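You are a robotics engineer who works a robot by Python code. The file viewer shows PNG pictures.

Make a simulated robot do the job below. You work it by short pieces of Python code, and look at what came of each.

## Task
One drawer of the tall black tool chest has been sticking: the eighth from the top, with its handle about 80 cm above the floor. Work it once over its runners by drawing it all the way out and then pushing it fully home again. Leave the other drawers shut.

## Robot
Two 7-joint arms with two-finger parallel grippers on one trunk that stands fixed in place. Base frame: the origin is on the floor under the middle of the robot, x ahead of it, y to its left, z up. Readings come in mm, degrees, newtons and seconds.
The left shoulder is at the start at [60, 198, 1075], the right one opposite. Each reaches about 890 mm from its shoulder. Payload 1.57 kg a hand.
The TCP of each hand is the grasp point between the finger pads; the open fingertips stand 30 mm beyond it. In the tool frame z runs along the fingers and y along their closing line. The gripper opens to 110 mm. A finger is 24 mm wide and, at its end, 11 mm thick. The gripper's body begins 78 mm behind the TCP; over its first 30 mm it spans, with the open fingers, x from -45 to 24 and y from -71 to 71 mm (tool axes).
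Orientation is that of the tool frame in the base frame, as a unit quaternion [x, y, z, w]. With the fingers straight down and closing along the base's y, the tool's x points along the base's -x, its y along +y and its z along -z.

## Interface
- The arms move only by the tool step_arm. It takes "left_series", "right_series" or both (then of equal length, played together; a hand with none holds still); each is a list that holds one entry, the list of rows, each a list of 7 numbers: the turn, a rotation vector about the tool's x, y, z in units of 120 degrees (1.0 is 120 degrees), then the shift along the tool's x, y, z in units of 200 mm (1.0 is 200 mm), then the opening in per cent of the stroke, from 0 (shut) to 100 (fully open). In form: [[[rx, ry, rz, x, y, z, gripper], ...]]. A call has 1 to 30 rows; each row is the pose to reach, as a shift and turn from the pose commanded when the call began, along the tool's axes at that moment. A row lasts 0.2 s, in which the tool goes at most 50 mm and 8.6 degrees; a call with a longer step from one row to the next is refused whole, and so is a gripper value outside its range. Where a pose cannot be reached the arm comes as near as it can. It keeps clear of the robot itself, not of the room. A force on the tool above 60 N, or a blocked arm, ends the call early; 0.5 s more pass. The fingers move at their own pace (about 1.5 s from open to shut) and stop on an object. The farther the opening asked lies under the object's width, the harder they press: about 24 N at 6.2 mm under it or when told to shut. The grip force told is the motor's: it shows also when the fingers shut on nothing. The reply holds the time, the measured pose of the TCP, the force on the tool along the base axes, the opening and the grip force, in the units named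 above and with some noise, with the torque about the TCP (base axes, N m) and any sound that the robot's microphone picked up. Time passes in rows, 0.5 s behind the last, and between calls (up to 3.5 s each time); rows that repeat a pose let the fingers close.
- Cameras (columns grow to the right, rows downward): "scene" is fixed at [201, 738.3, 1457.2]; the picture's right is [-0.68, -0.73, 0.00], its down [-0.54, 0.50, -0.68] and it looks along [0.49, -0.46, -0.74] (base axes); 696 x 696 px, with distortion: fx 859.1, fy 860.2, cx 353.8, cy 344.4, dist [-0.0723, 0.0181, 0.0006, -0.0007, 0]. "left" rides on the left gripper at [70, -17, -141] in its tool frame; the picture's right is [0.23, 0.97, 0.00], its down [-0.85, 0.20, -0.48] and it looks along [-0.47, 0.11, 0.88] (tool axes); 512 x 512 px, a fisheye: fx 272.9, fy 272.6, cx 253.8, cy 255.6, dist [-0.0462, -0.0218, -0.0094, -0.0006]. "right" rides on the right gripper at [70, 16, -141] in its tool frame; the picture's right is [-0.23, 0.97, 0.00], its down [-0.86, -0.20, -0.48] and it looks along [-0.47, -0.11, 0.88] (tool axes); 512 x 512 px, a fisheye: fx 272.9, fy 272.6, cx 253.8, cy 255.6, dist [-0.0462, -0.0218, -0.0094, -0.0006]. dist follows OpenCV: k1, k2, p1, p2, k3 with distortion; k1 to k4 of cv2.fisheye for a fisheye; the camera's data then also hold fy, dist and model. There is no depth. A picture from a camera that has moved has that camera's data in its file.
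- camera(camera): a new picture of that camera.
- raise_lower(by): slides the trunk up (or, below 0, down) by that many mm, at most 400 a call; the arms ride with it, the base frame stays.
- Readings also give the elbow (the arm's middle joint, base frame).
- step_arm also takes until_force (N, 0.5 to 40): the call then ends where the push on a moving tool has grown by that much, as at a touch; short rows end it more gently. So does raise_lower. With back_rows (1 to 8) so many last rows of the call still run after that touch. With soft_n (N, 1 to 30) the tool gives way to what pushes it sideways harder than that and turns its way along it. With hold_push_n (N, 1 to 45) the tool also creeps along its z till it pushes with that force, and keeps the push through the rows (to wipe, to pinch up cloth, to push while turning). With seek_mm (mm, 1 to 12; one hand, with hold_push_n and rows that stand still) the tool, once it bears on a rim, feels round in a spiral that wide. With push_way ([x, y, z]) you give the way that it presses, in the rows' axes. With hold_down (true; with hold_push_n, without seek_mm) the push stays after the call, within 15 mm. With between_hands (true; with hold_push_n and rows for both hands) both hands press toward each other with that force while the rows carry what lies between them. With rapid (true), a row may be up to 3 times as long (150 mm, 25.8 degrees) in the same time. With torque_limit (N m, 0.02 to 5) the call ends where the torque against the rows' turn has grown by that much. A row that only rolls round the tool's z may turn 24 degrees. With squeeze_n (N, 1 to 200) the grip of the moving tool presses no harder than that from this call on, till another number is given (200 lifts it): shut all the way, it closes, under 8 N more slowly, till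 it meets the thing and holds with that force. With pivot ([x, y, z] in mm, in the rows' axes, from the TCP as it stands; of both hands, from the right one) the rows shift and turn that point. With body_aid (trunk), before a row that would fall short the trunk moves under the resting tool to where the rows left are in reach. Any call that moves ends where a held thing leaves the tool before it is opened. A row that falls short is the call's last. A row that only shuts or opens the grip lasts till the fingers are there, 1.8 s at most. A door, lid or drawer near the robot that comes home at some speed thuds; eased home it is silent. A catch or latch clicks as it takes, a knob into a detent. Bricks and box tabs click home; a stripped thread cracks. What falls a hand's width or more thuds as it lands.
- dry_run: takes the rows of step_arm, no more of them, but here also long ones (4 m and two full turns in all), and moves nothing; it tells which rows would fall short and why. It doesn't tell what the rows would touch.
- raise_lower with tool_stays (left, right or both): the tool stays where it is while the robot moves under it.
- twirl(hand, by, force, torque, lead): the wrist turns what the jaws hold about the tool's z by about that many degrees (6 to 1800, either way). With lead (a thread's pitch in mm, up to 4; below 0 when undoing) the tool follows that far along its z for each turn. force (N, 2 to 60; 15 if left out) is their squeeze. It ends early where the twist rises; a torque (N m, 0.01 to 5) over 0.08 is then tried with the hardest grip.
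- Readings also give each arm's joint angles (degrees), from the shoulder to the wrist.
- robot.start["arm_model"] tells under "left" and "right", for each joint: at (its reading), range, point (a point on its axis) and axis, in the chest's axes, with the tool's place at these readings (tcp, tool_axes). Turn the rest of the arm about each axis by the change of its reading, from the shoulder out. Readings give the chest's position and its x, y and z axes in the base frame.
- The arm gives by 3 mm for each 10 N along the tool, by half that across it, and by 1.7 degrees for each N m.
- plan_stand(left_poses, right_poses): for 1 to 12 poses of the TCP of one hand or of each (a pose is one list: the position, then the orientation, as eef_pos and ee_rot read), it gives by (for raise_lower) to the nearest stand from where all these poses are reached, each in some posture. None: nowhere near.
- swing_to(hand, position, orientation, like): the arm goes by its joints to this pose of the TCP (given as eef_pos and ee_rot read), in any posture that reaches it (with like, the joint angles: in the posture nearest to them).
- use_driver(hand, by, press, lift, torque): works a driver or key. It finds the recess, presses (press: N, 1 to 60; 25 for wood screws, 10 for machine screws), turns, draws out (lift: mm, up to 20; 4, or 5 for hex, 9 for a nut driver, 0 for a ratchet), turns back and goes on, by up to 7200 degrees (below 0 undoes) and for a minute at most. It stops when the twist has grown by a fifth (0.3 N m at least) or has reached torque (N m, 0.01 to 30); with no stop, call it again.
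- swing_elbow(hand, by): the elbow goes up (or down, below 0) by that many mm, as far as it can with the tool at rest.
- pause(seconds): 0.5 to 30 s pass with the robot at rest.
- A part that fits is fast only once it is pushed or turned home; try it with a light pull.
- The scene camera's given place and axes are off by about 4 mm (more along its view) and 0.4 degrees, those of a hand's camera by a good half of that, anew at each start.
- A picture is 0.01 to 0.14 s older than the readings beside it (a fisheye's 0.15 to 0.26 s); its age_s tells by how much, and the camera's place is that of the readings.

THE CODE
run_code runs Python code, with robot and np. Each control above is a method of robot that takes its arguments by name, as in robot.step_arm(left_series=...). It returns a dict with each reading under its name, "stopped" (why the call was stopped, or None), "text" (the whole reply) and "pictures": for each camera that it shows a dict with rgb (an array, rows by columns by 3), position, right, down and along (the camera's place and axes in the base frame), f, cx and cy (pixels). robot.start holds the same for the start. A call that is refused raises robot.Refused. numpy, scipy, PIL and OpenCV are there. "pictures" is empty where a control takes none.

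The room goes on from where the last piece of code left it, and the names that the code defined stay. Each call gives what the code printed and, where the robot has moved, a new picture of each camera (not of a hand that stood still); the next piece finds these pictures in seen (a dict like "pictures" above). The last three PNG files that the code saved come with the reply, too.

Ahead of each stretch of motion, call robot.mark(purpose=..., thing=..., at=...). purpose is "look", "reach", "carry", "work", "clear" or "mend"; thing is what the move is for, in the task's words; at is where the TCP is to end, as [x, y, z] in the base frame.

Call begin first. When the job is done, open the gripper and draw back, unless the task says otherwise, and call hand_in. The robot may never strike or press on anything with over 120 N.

Request:
begin()

```text
The code runs in /workdir/runs/start0.
clock: 0.0
left_eef_pos: [404.7, 462.6, 951.7]
left_ee_rot: [0.0, 1.0, -0.001, 0.0]
left_wrist_force: [0.3, 0.3, -1.1]
left_moment: [-0.03, 0.01, -0.01]
left_gripper_width: 109.8
left_grip_force: 0.0
left_joint angles: [28.1, 7.9, -3.0, 104.8, -19.7, 58.2, -21.9]
left_elbow: [128.7, 337.7, 1343.6]
right_eef_pos: [459.9, 43.6, 1026.0]
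right_ee_rot: [0.0, 1.0, -0.001, 0.0]
right_wrist_force: [-0.4, -0.5, -1.1]
right_moment: [0.01, 0.0, -0.02]
right_gripper_width: 110.0
right_grip_force: 0.1
right_joint angles: [-35.9, 31.1, 0.4, 90.6, -17.2, 71.3, 43.6]
right_elbow: [212.9, -178.5, 1343.5]
trunk travel left (down, up): [-523.0, 67.0]
chest position: [1.4, 1.4, 1075.0]
chest axes: [[1.0, 0.0004, -0.0014], [-0.0004, 1.0, -0.0011], [0.0014, 0.0011, 1.0]]
at 0 s; pictures: scene, right, left
```

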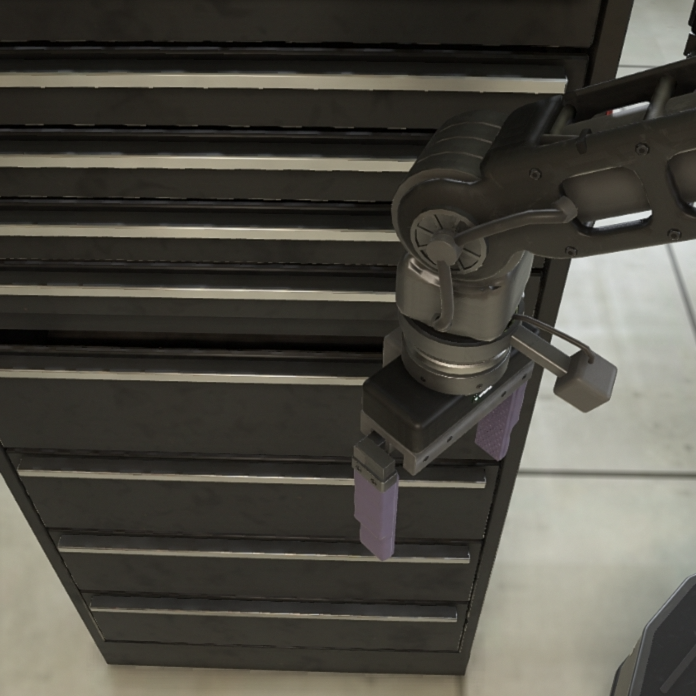

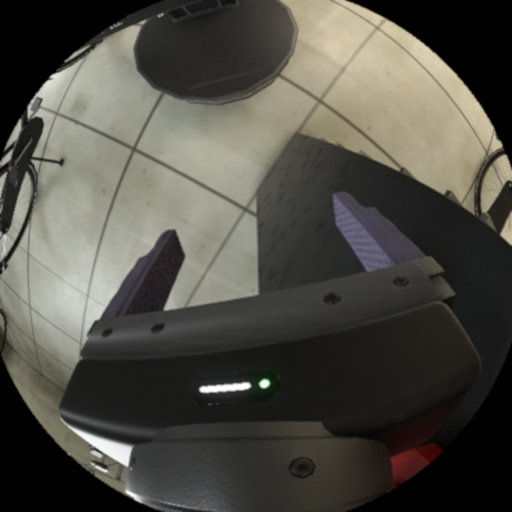

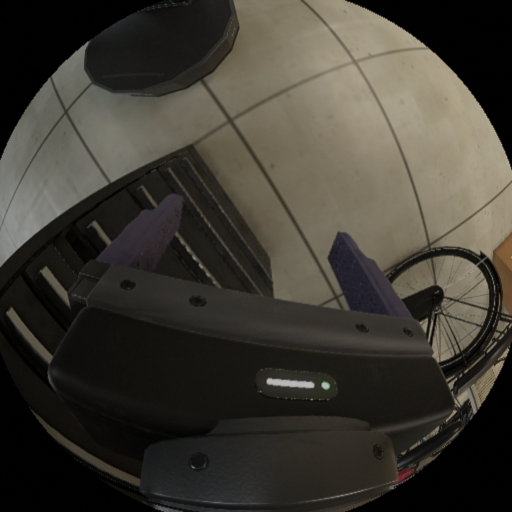

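```python
import numpy as np, cv2
from PIL import Image
S=robot.start
print(S.keys())
for k,p in S['pictures'].items():
    print(k,{a:b for a,b in p.items() if a!='rgb'})
print(S['arm_model'])
def save(name,rgb,scale=2,gamma=0.6,crop=None):
    im=np.asarray(rgb).astype(np.float32)/255
    if crop: im=im[crop[1]:crop[3],crop[0]:crop[2]]
    im=(np.clip(im,0,1)**gamma*255).astype(np.uint8)
    im=cv2.resize(im,None,fx=scale,fy=scale,interpolation=cv2.INTER_CUBIC)
    Image.fromarray(im).save(name)
save('s.png',S['pictures']['scene']['rgb'],2)
save('l.png',S['pictures']['left']['rgb'],2.5)
save('r.png',S['pictures']['right']['rgb'],2.5)
```

```text
dict_keys(['stopped', 'text', 'clock', 'left_eef_pos', 'left_ee_rot', 'left_wrist_force', 'left_moment', 'left_gripper_width', 'left_grip_force', 'left_joint angles', 'left_elbow', 'right_eef_pos', 'right_ee_rot', 'right_wrist_force', 'right_moment', 'right_gripper_width', 'right_grip_force', 'right_joint angles', 'right_elbow', 'trunk travel left (down, up)', 'chest position', 'chest axes', 'pictures', 'arm_model'])
scene {'position': array([ 201. ,  738.3, 1457.2]), 'right': array([-0.6838, -0.7297,  0.    ]), 'down': array([-0.5378,  0.5039, -0.6759]), 'along': array([ 0.4932, -0.4622, -0.737 ]), 'f': 859.1, 'cx': 353.8, 'cy': 344.4, 'fy': 860.2, 'dist': array([-0.0723,  0.0181,  0.0006, -0.0007,  0.    ]), 'model': 'radial', 'age_s': 0.105}
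right {'position': array([ 390.9,   59.8, 1164.9]), 'right': array([ 0.2276,  0.9737, -0.0021]), 'down': array([ 0.8558, -0.199 ,  0.4775]), 'along': array([ 0.4645, -0.1105, -0.8786]), 'f': 272.9, 'cx': 253.8, 'cy': 255.6, 'fy': 272.6, 'dist': array([-0.0462, -0.0218, -0.0094, -0.0006]), 'model': 'fisheye', 'age_s': 0.244}
left {'position': array([ 334.6,  448.5, 1093.1]), 'right': array([-2.272e-01,  9.739e-01, -4.000e-04]), 'down': array([0.8558, 0.1999, 0.4772]), 'along': array([ 0.4647,  0.108 , -0.8789]), 'f': 272.9, 'cx': 253.8, 'cy': 255.6, 'fy': 272.6, 'dist': array([-0.0462, -0.0218, -0.0094, -0.0006]), 'model': 'fisheye', 'age_s': 0.215}
{'left': {'at': [28.06, 7.87, -3.01, 104.8, -19.72, 58.25, -21.88], 'range': [[-129.0, 129.0], [-84.0, 118.0], [-147.0, 147.0], [2.0, 147.0], [-164.0, 164.0], [-81.0, 81.0], [-172.0, 172.0]], 'point': [[58.7, 142.4, -150.1], [58.5, 197.2, 0.6], [69.5, 234.1, 84.5], [125.9, 335.8, 269.6], [222.6, 387.8, 242.4], [402.5, 460.2, 122.9], [402.6, 460.3, 52.9]], 'axis': [[-0.0013, 0.3418, 0.9398], [-0.47, 0.8293, -0.3023], [-0.1195, -0.3991, -0.9091], [-0.5154, 0.8075, -0.2868], [-0.7899, -0.3179, 0.5244], [-0.373, 0.9278, 0.0006], [-0.0019, -0.0014, 1.0]], 'slides': [False, False, False, False, False, False, False], 'tcp': [403.0, 460.5, -120.1], 'tool_axes': [[-1.0, -0.0004, -0.0019], [-0.0004, 1.0, 0.0014], [0.0019, 0.0014, -1.0]]}, 'right': {'at': [-35.86, 31.11, 0.41, 90.56, -17.22, 71.29, 43.65], 'range': [[-129.0, 129.0], [-84.0, 118.0], [-147.0, 147.0], [2.0, 147.0], [-164.0, 164.0], [-81.0, 81.0], [-172.0, 172.0]], 'point': [[58.7, -144.5, -150.4], [58.5, -199.6, 0.1], [97.0, -200.6, 84.1], [211.9, -179.2, 268.8], [300.8, -109.2, 267.3], [457.0, 39.8, 194.8], [457.2, 39.9, 124.8]], 'axis': [[0.0013, 0.344, -0.939], [-0.5862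, 0.761, 0.2779], [0.4174, -0.0103, 0.9087], [-0.5912, 0.7563, 0.2802], [0.686, 0.6542, -0.3185], [-0.6903, 0.7236, -0.0005], [0.0021, 0.0013, -1.0]], 'slides': [False, False, False, False, False, False, False], 'tcp': [457.6, 40.1, -48.2], 'tool_axes': [[-1.0, -0.0001, -0.0021], [-0.0001, 1.0, 0.0013], [0.0021, 0.0013, -1.0]]}}
at 0 s; pictures: s.png, l.png, r.png
```

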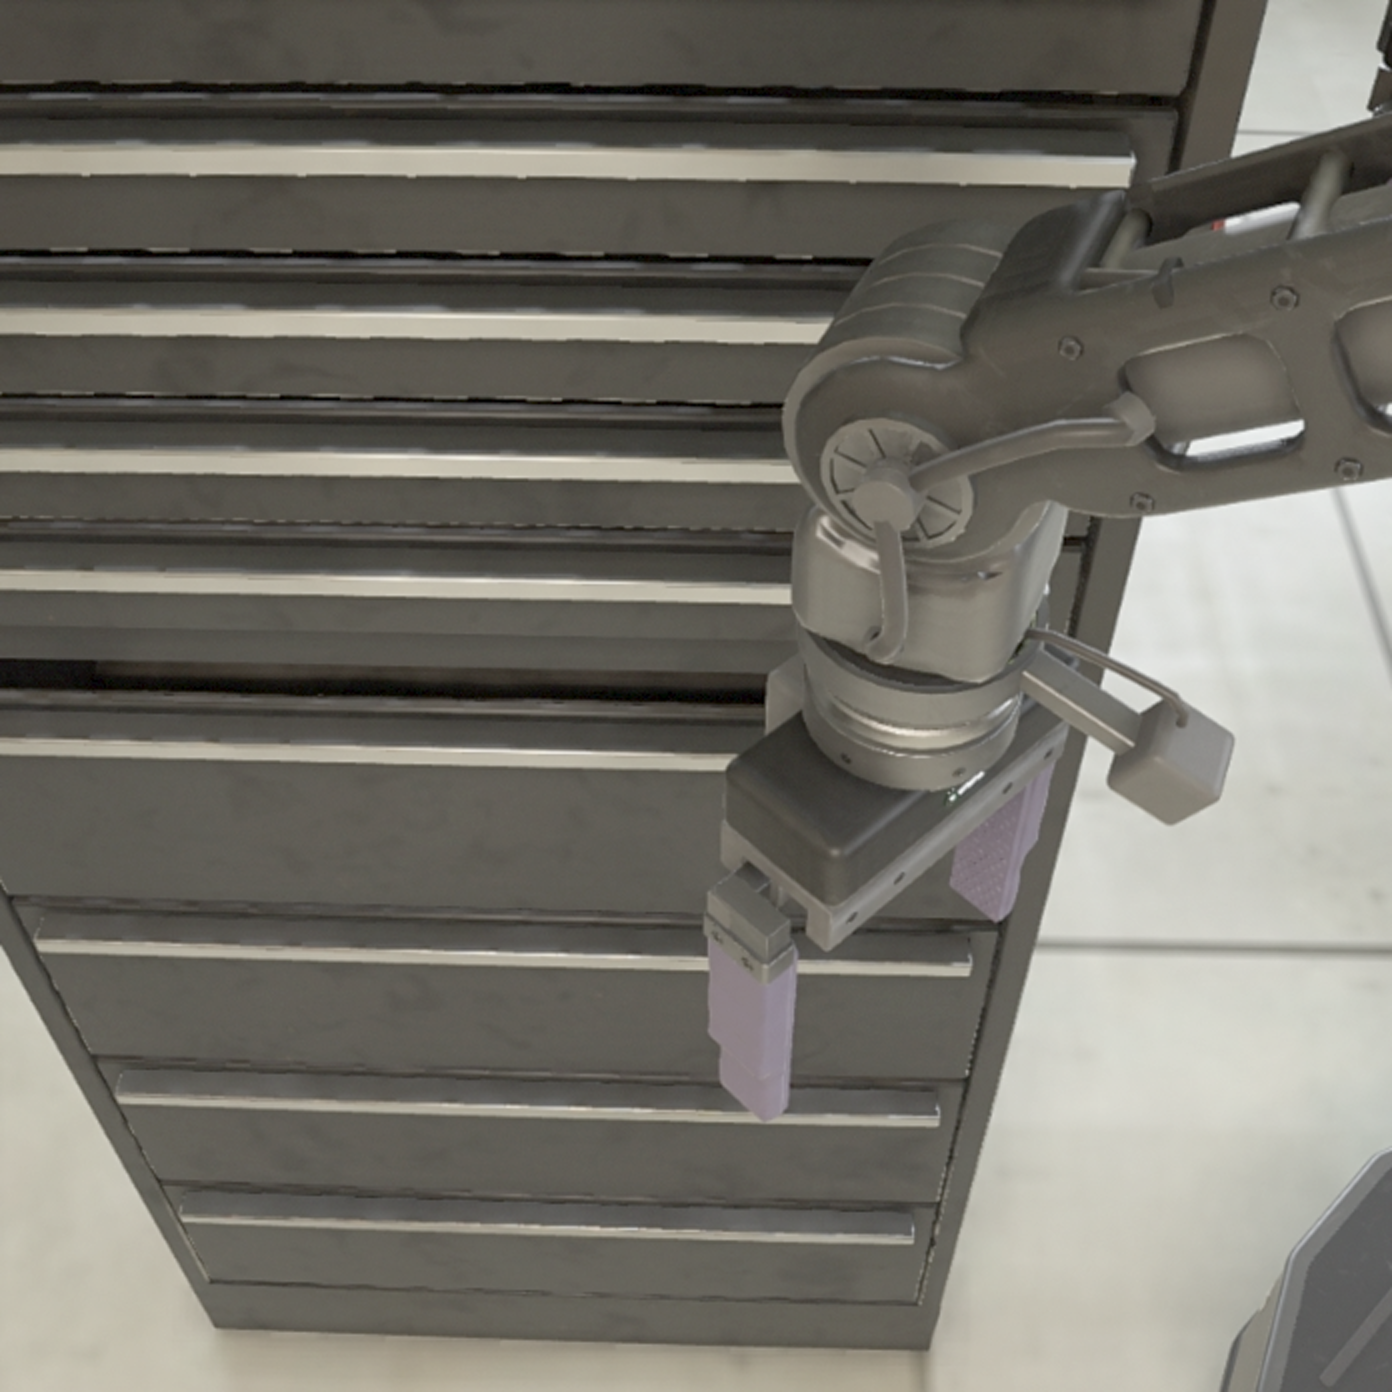

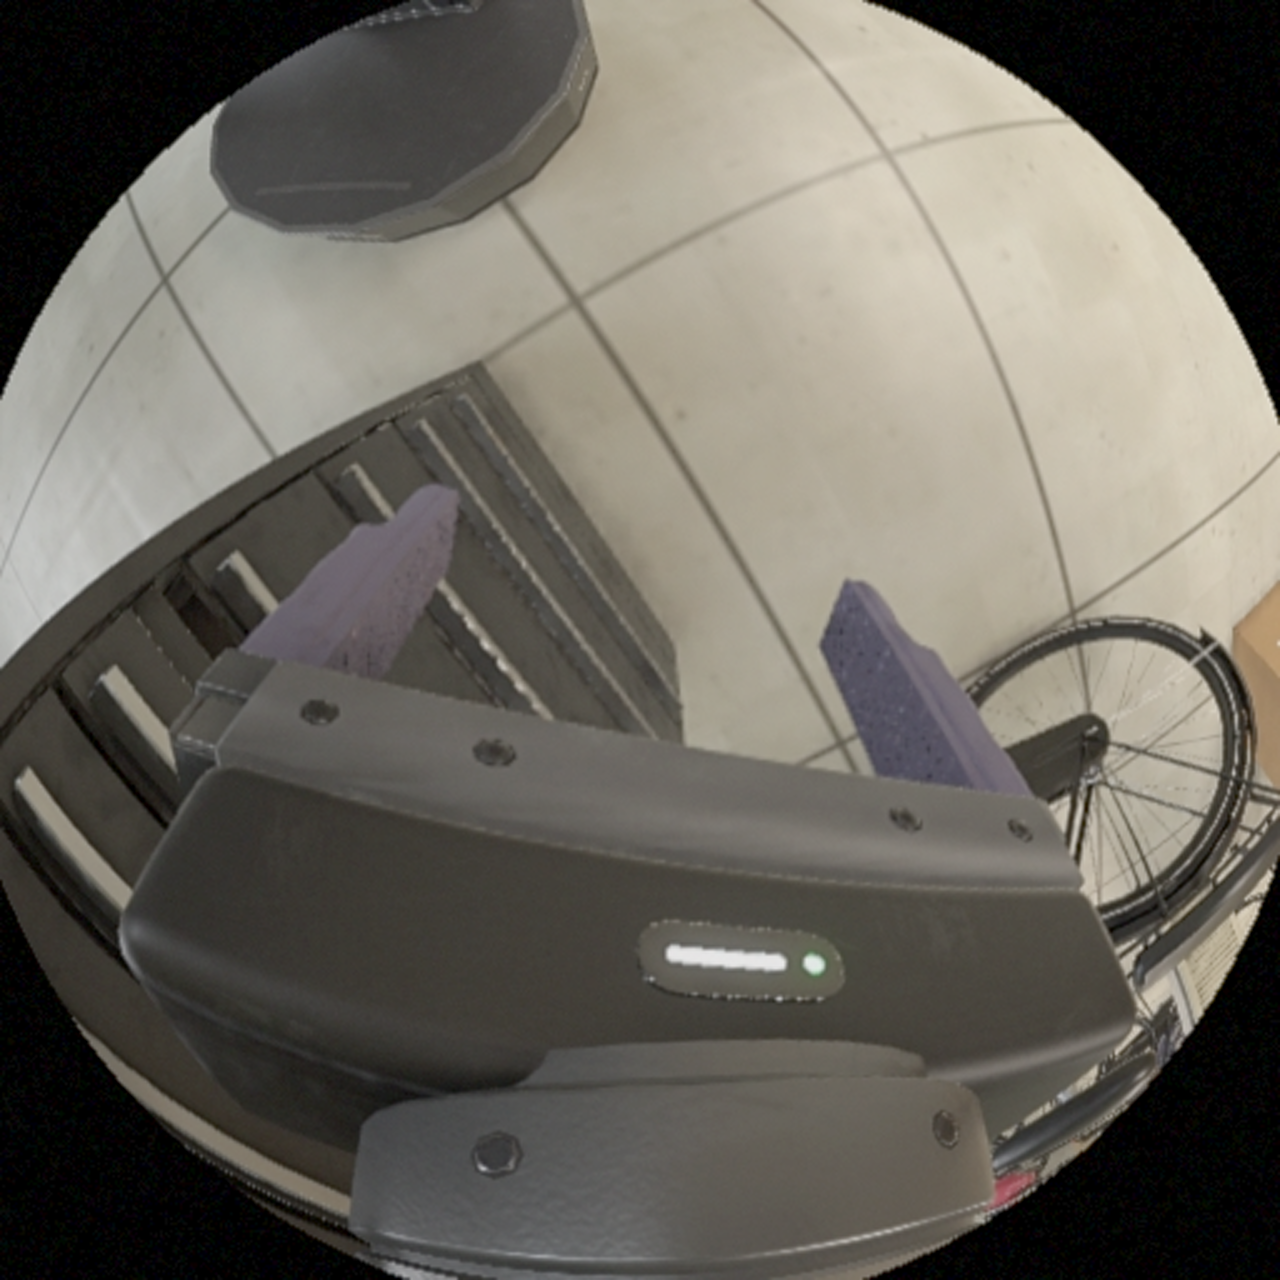

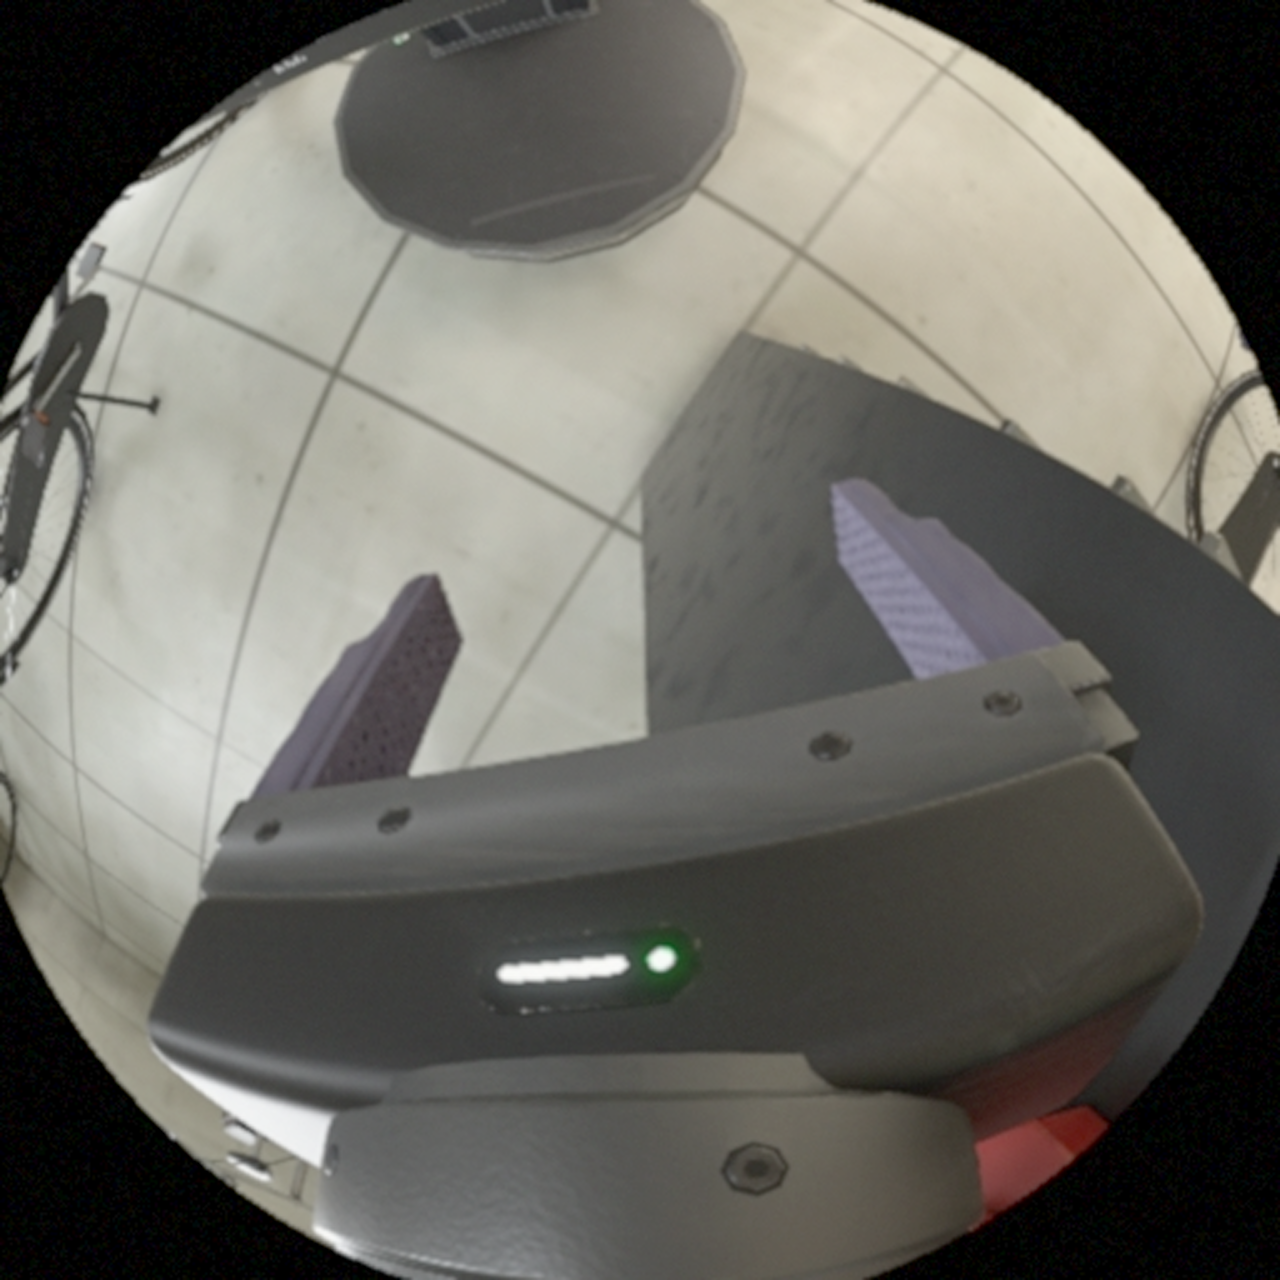

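```python
from scipy.spatial.transform import Rotation as Rot
np.set_printoptions(precision=3,suppress=True)
def ray(p,u,v):
    K=np.array([[p['f'],0,p['cx']],[0,p['fy'],p['cy']],[0,0,1]])
    pt=np.array([[[u,v]]],float)
    if p['model']=='fisheye':
        x=(u-p['cx'])/p['f']; y=(v-p['cy'])/p['fy']; td=np.hypot(x,y); k=p['dist']
        ths=np.linspace(0,1.4,5000); tds=ths*(1+k[0]*ths**2+k[1]*ths**4+k[2]*ths**6+k[3]*ths**8)
        m=np.argmax(tds); th=np.interp(td,tds[:m+1],ths[:m+1])
        c=np.array([np.sin(th)*x/max(td,1e-9),np.sin(th)*y/max(td,1e-9),np.cos(th)])
    else:
        x,y=cv2.undistortPoints(pt,K,p['dist'])[0,0]; c=np.array([x,y,1.])
    d=c[0]*p['right']+c[1]*p['down']+c[2]*p['along']
    return np.array(p['position'],float),d/np.linalg.norm(d)
def proj(p,X):
    X=np.atleast_2d(X)-p['position']; c=np.stack([X@p['right'],X@p['down'],X@p['along']],1)
    if p['model']=='fisheye':
        r=np.hypot(c[:,0],c[:,1]); th=np.arctan2(r,c[:,2]); k=p['dist']
        td=th*(1+k[0]*th**2+k[1]*th**4+k[2]*th**6+k[3]*th**8)
        return np.stack([p['cx']+p['f']*td*c[:,0]/r,p['cy']+p['fy']*td*c[:,1]/r],1)
    K=np.array([[p['f'],0,p['cx']],[0,p['fy'],p['cy']],[0,0,1]])
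    return cv2.projectPoints(c,np.zeros(3),np.zeros(3),K,p['dist'])[0][:,0]
def hit(p,u,v,P0,n):
    o,d=ray(p,u,v); return o+d*((np.array(P0)-o)@n)/(d@n)
def tri(*rs):
    A=np.zeros((3,3));b=np.zeros(3)
    for o,d in rs:
        M=np.eye(3)-np.outer(d,d);A+=M;b+=M@o
    X=np.linalg.solve(A,b)
    return X,[np.linalg.norm(np.cross(X-o,d)) for o,d in rs]
sc,lc,rc=[S['pictures'][k] for k in('scene','left','right')]
Z=np.array([0,0,1.])
f2=lambda u,v,s:((u+.5)/s-.5,(v+.5)/s-.5)
A=hit(sc,*f2(216,1327,2),[0,0,0],Z);B=hit(sc,*f2(931,1350,2),[0,0,0],Z)
print(A,B,np.linalg.norm(A-B))
print(hit(lc,*f2(481,361,2.5),[0,0,0],Z),hit(lc,*f2(676,650,2.5),[0,0,0],Z))
print(hit(rc,*f2(748,333,2.5),[0,0,0],Z),hit(rc,*f2(643,480,2.5),[0,0,0],Z))
# handle right ends
for s_,l_ in [((913,1236),(466,398)),((939,1116),(424,421)),((971,964),(355,466))]:
    print(tri(ray(sc,*f2(*s_,2)),ray(lc,*f2(*l_,2.5))))
t=(A-B)/np.linalg.norm(A-B); n=np.cross(Z,t); print(t,n)
for off in (0,20,30,40):
    print(off,[round(hit(sc,*f2(600,v,2),B+n*off,n)[2]) for v in (165,326,467,590,757,960,1108,1228)])
```

```text
[920.837 648.945   0.   ] [484.626 210.013   0.   ] 618.8225005630904
[472.5   225.889   0.   ] [916.426 660.747   0.   ]
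[476.63 232.2    0.  ] [698.511  -0.673   0.   ]
(array([473.15 , 291.077, 361.391]), [np.float64(2.2548753625849063), np.float64(2.254875362584871)])
(array([467.122, 296.643, 540.027]), [np.float64(3.986587921024168), np.float64(3.986587921024264)])
(array([463.587, 301.141, 708.649]), [np.float64(4.6649495969414945), np.float64(4.664949596941611)])
[0.705 0.709 0.   ] [-0.709  0.705  0.   ]
0 [1120, 1047, 973, 898, 778, 590, 409, 223]
20 [1132, 1061, 990, 918, 802, 620, 446, 266]
30 [1137, 1068, 998, 928, 813, 635, 464, 288]
40 [1143, 1075, 1007, 937, 825, 650, 482, 309]
at 0 s; pictures: none, as the robot has not moved
```

```python
print(tri(ray(sc,*f2(931,1350,2)),ray(lc,*f2(481,361,2.5)),ray(rc,*f2(748,333,2.5))))
print(tri(ray(sc,*f2(216,1327,2)),ray(lc,*f2(676,650,2.5))))
def avg(cam,n=8):
    ps=[robot.camera(camera=cam)['pictures'][cam] for _ in range(n)]
    p=dict(ps[-1]); p['rgb']=np.mean([q['rgb'].astype(float) for q in ps],0); return p
sc0=avg('scene');lc0=avg('left');rc0=avg('right')
save('s.png',sc0['rgb'],5,0.55,(0,250,260,520))
save('l.png',lc0['rgb'],6,0.55,(0,130,220,400))
save('r.png',rc0['rgb'],6,0.6,(280,110,512,270))
```

```text
(array([472.632, 228.384,  39.851]), [np.float64(5.387910724095277), np.float64(7.427171329414907), np.float64(2.3273091275255697)])
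(array([896.084, 652.08 ,  43.987]), [np.float64(2.7359986273990002), np.float64(2.7359986273988866)])
at 0 s; pictures: s.png, l.png, r.png
```

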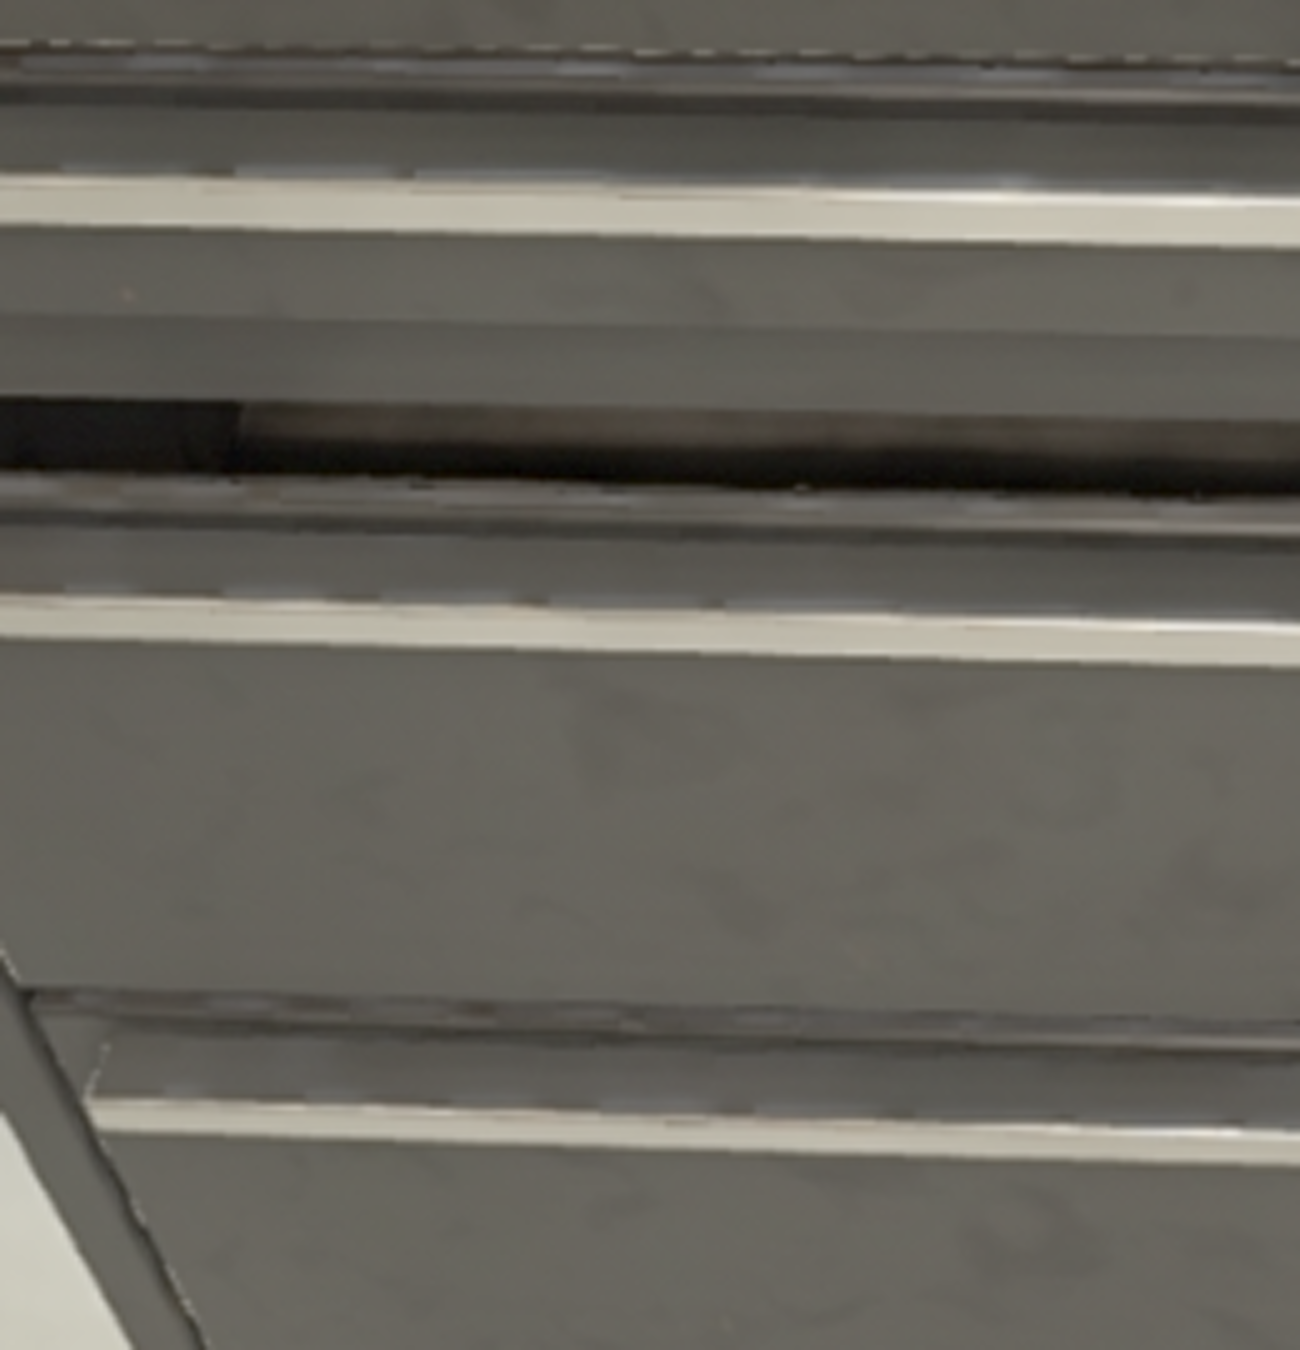

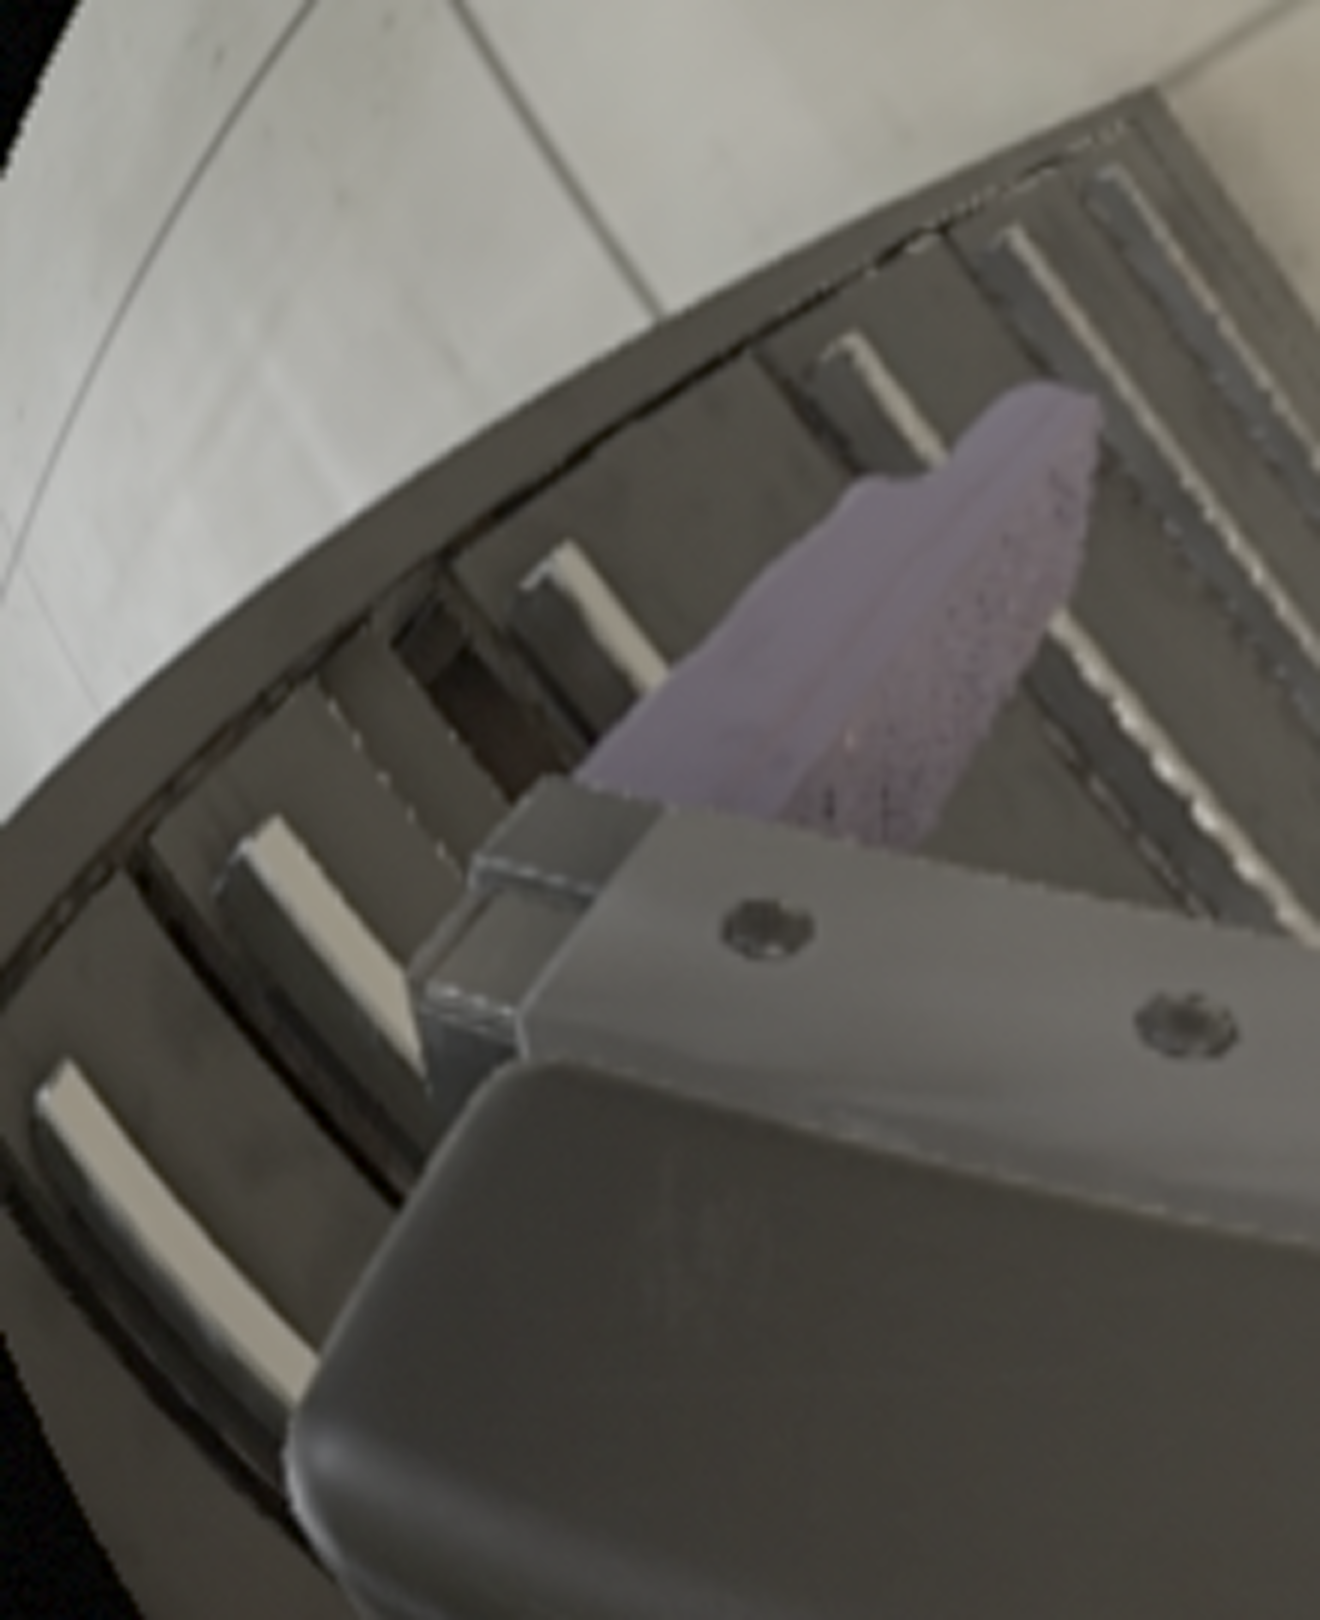

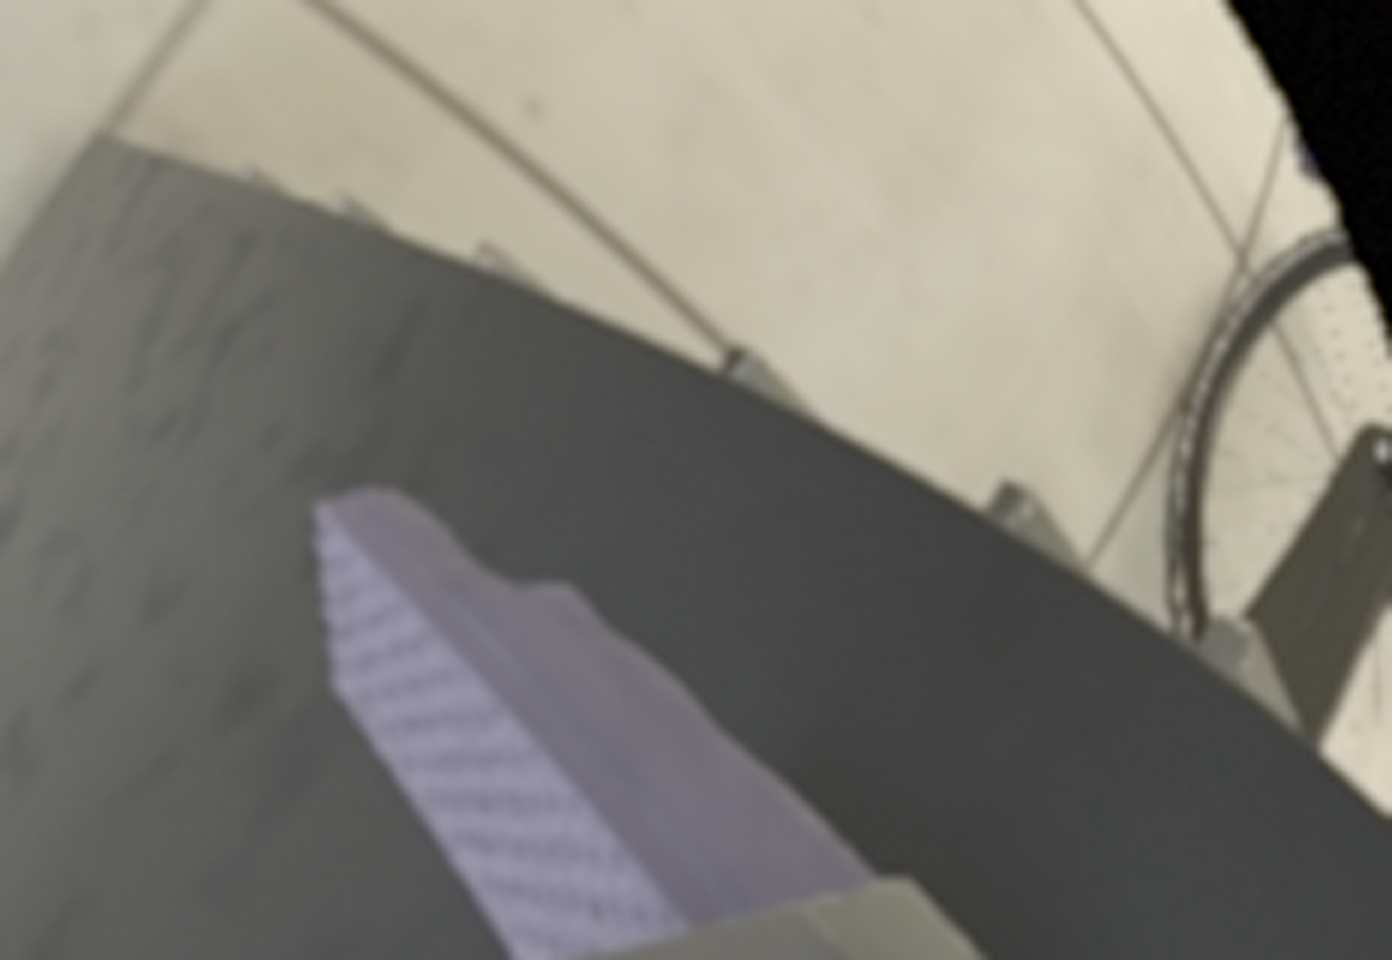

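```python
def c2(u,v,s,x0,y0): return (x0+(u+.5)/s-.5,y0+(v+.5)/s-.5)
t=np.array([1,1,0])/2**.5; n=np.cross(Z,t)
for l_,r_ in [((1115,168),(250,174)),((1017,229),(345,197)),((857,334),(483,243)),((570,541),(735,346)),((279,817),(1005,482)),((68,1060),(1215,612))]:
    X,e=tri(ray(lc0,*c2(*l_,6,0,130)),ray(rc0,*c2(*r_,6,280,110)))
    print(X,np.round(e,1),'t',round(X@t,1),'n',round(X@n,1), proj(sc0,X)*2)
for X in ([472.632, 228.384,  39.851],[896.084, 652.08 ,  43.987],[474,229,0],[916.426,660.747,0]):print(np.array(X)@t,np.array(X)@n)
print(tri(ray(lc,*f2(481,361,2.5)),ray(rc,*f2(748,333,2.5))))
for k in ('position','along'): print(lc[k],lc0[k],rc[k],rc0[k])
```

```text
[487.797 265.225 257.622] [1.4 1.4] t 532.5 n -157.4 [[ 911.552 1262.141]]
[486.147 266.998 438.824] [0.2 0.2] t 532.6 n -155.0 [[ 936.787 1147.496]]
[486.508 266.15  615.021] [0.6 0.6] t 532.2 n -155.8 [[968.317 999.766]]
[486.767 266.232 797.923] [0.8 0.8] t 532.5 n -155.9 [[1009.831  798.572]]
[488.373 267.38  915.617] [0.4 0.4] t 534.4 n -156.3 [[1039.782  630.529]]
[488.101 266.115 986.72 ] [0.2 0.2] t 533.3 n -157.0 [[1066.427  508.641]]
495.69316732026874 -172.70941709125185
1094.7172627888901 -172.53688303664225
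497.0960671741429 -173.24116139070415
1115.2297234043306 -180.79235470699535
(array([472.984, 229.446,  15.893]), [np.float64(2.497349743850975), np.float64(2.4973497438509176)])
[ 334.6  448.5 1093.1] [ 334.6  448.5 1093.1] [ 390.9   59.8 1164.9] [ 390.9   59.8 1164.9]
[ 0.465  0.108 -0.879] [ 0.465  0.108 -0.879] [ 0.465 -0.111 -0.879] [ 0.465 -0.111 -0.879]
at 0 s; pictures: none, as the robot has not moved
```

```python
from scipy.optimize import least_squares
AM=S['arm_model']['left']
def fk(q,chest=np.array(S['chest position']),full=False):
    R=np.eye(3);p=np.zeros(3);pts=[]
    for i in range(7):
        a=np.array(AM['axis'][i]);a/=np.linalg.norm(a);c=np.array(AM['point'][i])
        pts.append(R@c+p)
        Ri=Rot.from_rotvec(a*np.radians(q[i]-AM['at'][i])).as_matrix()
        p=p+R@(c-Ri@c);R=R@Ri
    C=np.array(S['chest axes']).T
    P=C@(R@np.array(AM['tcp'])+p)+chest; RR=C@R@np.array(AM['tool_axes']).T
    if full: return P,RR,[C@x+chest for x in pts]
    return P,RR
rng=np.array(AM['range'])
def ori(psi,opt=1,pitch=0):
    z=-n*np.cos(np.radians(psi))+t*np.sin(np.radians(psi)); y=Z*opt; x=np.cross(y,z)
    return np.stack([x,y,z],1)
def W(tt,nn,zz): return t*tt+n*nn+Z*zz
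def ik(P,R,q0,dz=0):
    ch=np.array(S['chest position'])+Z*dz
    def f(q):
        p,r=fk(q,ch); mid=rng.mean(1);h=(rng[:,1]-rng[:,0])/2
        return np.r_[(p-P),300*Rot.from_matrix(r.T@R).as_rotvec(),1.0*((q-mid)/h)**4]
    s=least_squares(f,np.clip(q0,rng[:,0]+1,rng[:,1]-1),bounds=(rng[:,0],rng[:,1]),max_nfev=60)
    return s.x,np.linalg.norm(s.fun[:6])
for tt in (650,720,800):
  for psi in (0,15,25,35,45):
    poses=[list(W(tt,nn,805))+list(Rot.from_matrix(ori(psi)).as_quat()) for nn in (-150,-50,50,100,150)]
    r=robot.plan_stand(left_poses=poses)
    print(tt,psi,r['text'][:200].replace('\n',' | '))
```

```text
650 0 by: None
650 15 by: -100.0
650 25 by: 0.0
650 35 by: 0.0
650 45 by: 0.0
720 0 by: None
720 15 by: -200.0
720 25 by: -200.0
720 35 by: -100.0
720 45 by: 0.0
800 0 by: None
800 15 by: None
800 25 by: -300.0
800 35 by: -200.0
800 45 by: -100.0
at 0 s; pictures: scene
```

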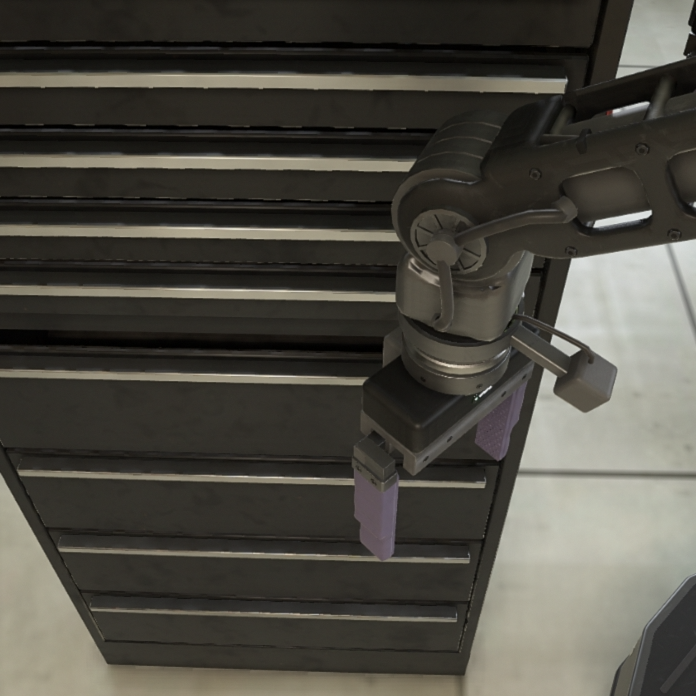

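```python
def tnz(X): X=np.array(X); return np.array([X@t,X@n,X[2]])
for nm,l_ in [('tgt bot',(570,541)),('tgt top',(546,563)),('tgt back',(521,590)),('ab bot',(279,817)),('ab top',(238,845)),('ab back',(212,895))]:
    print(nm,tnz(hit(lc0,*c2(*l_,6,0,130),t*533,t)))
for nm,l_ in [('tgt front top',(455,570)),('tgt front top back',(433,597)),('ab front top',(155,850)),('ab front bot',(322,685))]:
    print(nm,tnz(hit(lc0,*c2(*l_,6,0,130),n*-176,n)))
print(tnz(hit(rc,*f2(643,480,2.5),[0,0,10],Z)))
for dz in (0,-100,-200):
 for tt,psi in ((720,25),(720,35),(760,30),(760,40),(795,30),(795,40)):
    q=np.array([40,0,0,90,0,-20,70.]);out=[]
    for nn in (-150,-50,50,100,150):
        q,e=ik(W(tt-15,nn,805),ori(psi),q,dz);out.append((np.round(q).astype(int).tolist(),round(e,1)))
    print(dz,tt,psi,out[0],out[3],out[4])
```

```text
tgt bot [ 533.    -143.178  813.141]
tgt top [ 533.    -148.308  818.142]
tgt back [ 533.    -161.1    815.623]
ab bot [ 533.    -169.337  905.464]
ab top [ 533.    -147.689  933.303]
ab back [ 533.    -180.311  923.499]
tgt front top [ 517.822 -176.     813.496]
tgt front top back [ 519.584 -176.     825.04 ]
ab front top [ 519.217 -176.     931.617]
ab front bot [ 518.604 -176.     869.337]
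[ 491.945 -492.163   10.   ]
0 720 25 ([66, 64, 24, 92, -88, -58, -85], np.float64(0.0)) ([99, 67, 38, 78, -128, -68, -58], np.float64(0.0)) ([103, 70, 41, 70, -135, -73, -52], np.float64(0.0))
0 720 35 ([62, 62, 20, 99, -68, -63, -98], np.float64(0.1)) ([101, 63, 36, 89, -113, -63, -71], np.float64(0.0)) ([104, 65, 37, 82, -119, -66, -64], np.float64(0.0))
0 760 30 ([59, 64, 16, 86, -77, -62, -84], np.float64(0.0)) ([96, 69, 38, 73, -122, -65, -58], np.float64(0.0)) ([99, 71, 40, 66, -129, -70, -52], np.float64(0.0))
0 760 40 ([60, 63, 20, 94, -62, -61, -98], np.float64(0.0)) ([97, 65, 36, 85, -106, -60, -72], np.float64(0.0)) ([101, 66, 37, 79, -113, -63, -65], np.float64(0.0))
0 795 30 ([51, 66, 6, 77, -73, -65, -76], np.float64(0.1)) ([91, 72, 38, 63, -124, -66, -52], np.float64(0.0)) ([93, 76, 41, 53, -131, -71, -45], np.float64(0.0))
0 795 40 ([42, 63, -2, 86, -53, -70, -84], np.float64(0.1)) ([93, 67, 36, 76, -108, -59, -66], np.float64(0.0)) ([96, 69, 37, 70, -115, -63, -59], np.float64(0.0))
-100 720 25 ([62, 46, 21, 104, -80, -59, -81], np.float64(0.0)) ([104, 52, 43, 90, -122, -67, -55], np.float64(0.0)) ([108, 55, 46, 83, -129, -71, -49], np.float64(0.0))
-100 720 35 ([59, 44, 19, 112, -62, -62, -94], np.float64(0.0)) ([103, 46, 38, 101, -105, -64, -68], np.float64(0.0)) ([108, 48, 39, 95, -112, -67, -61], np.float64(0.0))
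-100 760 30 ([45, 46, 1, 99, -66, -67, -77], np.float64(0.0)) ([99, 53, 41, 87, -116, -64, -55], np.float64(0.0)) ([104, 56, 43, 80, -124, -67, -49], np.float64(0.0))
-100 760 40 ([39, 44, -2, 106, -50, -69, -87], np.float64(0.1)) ([99, 47, 37, 97, -99, -61, -69], np.float64(0.0)) ([103, 49, 38, 92, -106, -64, -62], np.float64(0.0))
-100 795 30 ([49, 49, 7, 90, -72, -62, -73], np.float64(0.1)) ([95, 57, 41, 77, -119, -63, -50], np.float64(0.0)) ([99, 60, 44, 70, -126, -68, -44], np.float64(0.0))
-100 795 40 ([38, 47, -3, 98, -51, -66, -82], np.float64(0.0)) ([95, 51, 37, 89, -101, -59, -64], np.float64(0.0)) ([99, 53, 38, 83, -108, -62, -57], np.float64(0.0))
-200 720 25 ([59, 29, 21, 111, -77, -58, -72], np.float64(0.0)) ([109, 37, 48, 97, -117, -69, -49], np.float64(0.0)) ([114, 42, 52, 90, -124, -72, -43], np.float64(0.0))
-200 720 35 ([37, 25, -2, 118, -56, -64, -80], np.float64(0.0)) ([106, 29, 40, 108, -99, -68, -60], np.float64(0.0)) ([111, 32, 42, 101, -106, -70, -54], np.float64(0.0))
-200 760 30 ([41, 31, 1, 105, -67, -62, -70], np.float64(0.0)) ([103, 38, 44, 93, -111, -65, -49], np.float64(0.0)) ([108, 42, 48, 87, -118, -68, -43], np.float64(0.0))
-200 760 40 ([27, 29, -12, 113, -48, -64, -78], np.float64(0.0)) ([99, 30, 37, 104, -93, -64, -61], np.float64(0.0)) ([105, 33, 38, 98, -99, -66, -55], np.float64(0.0))
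-200 795 30 ([40, 35, -2, 96, -69, -61, -64], np.float64(0.0)) ([98, 43, 44, 84, -115, -63, -44], np.float64(0.0)) ([103, 47, 47, 77, -122, -67, -38], np.float64(0.0))
-200 795 40 ([27, 32, -13, 105, -50, -62, -73], np.float64(0.0)) ([96, 34, 37, 96, -95, -61, -57], np.float64(0.0)) ([101, 37, 39, 90, -102, -64, -51], np.float64(0.0))
at 0 s; pictures: none, as the robot has not moved
```

```python
def pose(r): return np.array(r['left_eef_pos'],float),Rot.from_quat(r['left_ee_rot']).as_matrix()
def row(P0,R0,P,R,g):
    return [float(x) for x in np.r_[np.degrees(Rot.from_matrix(R0.T@R).as_rotvec())/120,R0.T@(P-P0)/200,g]]
def ease(N,a=0.25):
    u=(np.arange(N)+.5)/N; v=np.minimum(1,np.minimum(u,1-u)/a); return np.cumsum(v)/v.sum()
def line(P0,R0,P1,R1,g0,g1,N,a=0.25):
    rv=Rot.from_matrix(R0.T@R1).as_rotvec()
    return [row(P0,R0,P0+(P1-P0)*s,R0@Rot.from_rotvec(rv*s).as_matrix(),g0+(g1-g0)*s) for s in ease(N,a)]
P0,R0=pose(S)
for tt,psi in ((785,35),(770,35),(760,30),(740,30)):
    Rg=ori(psi);Pg=W(tt,-143,805);Pp=Pg-Rg[:,2]*65
    rows=line(P0,R0,Pp,Rg,100,42,18)+[row(P0,R0,Pg,Rg,42)]+[row(P0,R0,Pg+n*d,Rg,0) for d in (40,80,120,160,200,230,260,280,300,150,0)]
    print(tt,psi,np.degrees(Rot.from_matrix(R0.T@Rg).magnitude()),robot.dry_run(left_series=[rows])['text'])
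```

```text
785 35 125.99045295992177 every row is in reach
770 35 125.99045295992177 every row is in reach
760 30 129.06124198803298 every row is in reach
740 30 129.06124198803298 every row is in reach
at 0 s; pictures: scene
```

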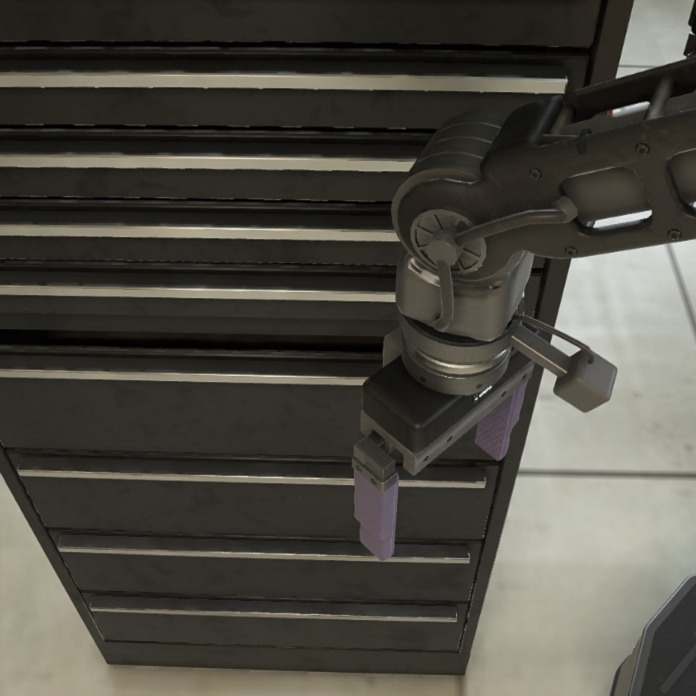

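```python
psi=30;Rg=ori(psi);Pg=W(765,-143,805);Pp=Pg-Rg[:,2]*60
rows=line(P0,R0,Pp,Rg,100,40,22)
chk=robot.dry_run(left_series=[rows+[row(P0,R0,Pg+n*d,Rg,0) for d in (0,80,160,220,260,300,150,0)]])['text'];print(chk)
if 'every row' in chk:
    robot.mark(purpose='reach',thing='handle of the eighth drawer from the top',at=[float(x) for x in Pp])
    r=robot.step_arm(left_series=[rows]);print(r['text']);print(tnz(r['left_eef_pos']),tnz(Pp))
    Pc,Rc=Pp.copy(),Rg.copy()
```

```text
every row is in reach
clock: 6.4
left_eef_pos: [583.6, 454.0, 807.1]
left_ee_rot: [0.561, 0.431, 0.43, 0.561]
left_wrist_force: [-0.2, -0.4, 0.2]
left_moment: [-0.02, 0.0, 0.01]
left_gripper_width: 44.1
left_grip_force: 0.0
left_joint angles: [45.6, 59.5, -10.3, 90.4, -66.7, -80.2, -77.8]
left_elbow: [253.1, 433.9, 1122.5]
right_eef_pos: [459.9, 43.4, 1025.7]
right_ee_rot: [0.0, 1.0, -0.001, -0.001]
right_wrist_force: [0.6, -0.1, 0.7]
right_moment: [0.01, -0.04, 0.01]
right_gripper_width: 110.0
right_grip_force: 0.0
right_joint angles: [-35.9, 31.1, 0.4, 90.6, -17.2, 71.4, 43.6]
right_elbow: [212.4, -178.3, 1341.5]
left joints allow a turn about the tool's z of: [90.0, -250.0]
trunk travel left (down, up): [-523.0, 67.0]
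chest position: [1.7, 1.7, 1074.7]
chest axes: [[1.0, 0.0, -0.0017], [0.0, 1.0, -0.0014], [0.0017, 0.0014, 1.0]]
[733.694 -91.641 807.1  ] [735.    -91.038 805.   ]
at 6 s; pictures: scene, left
```

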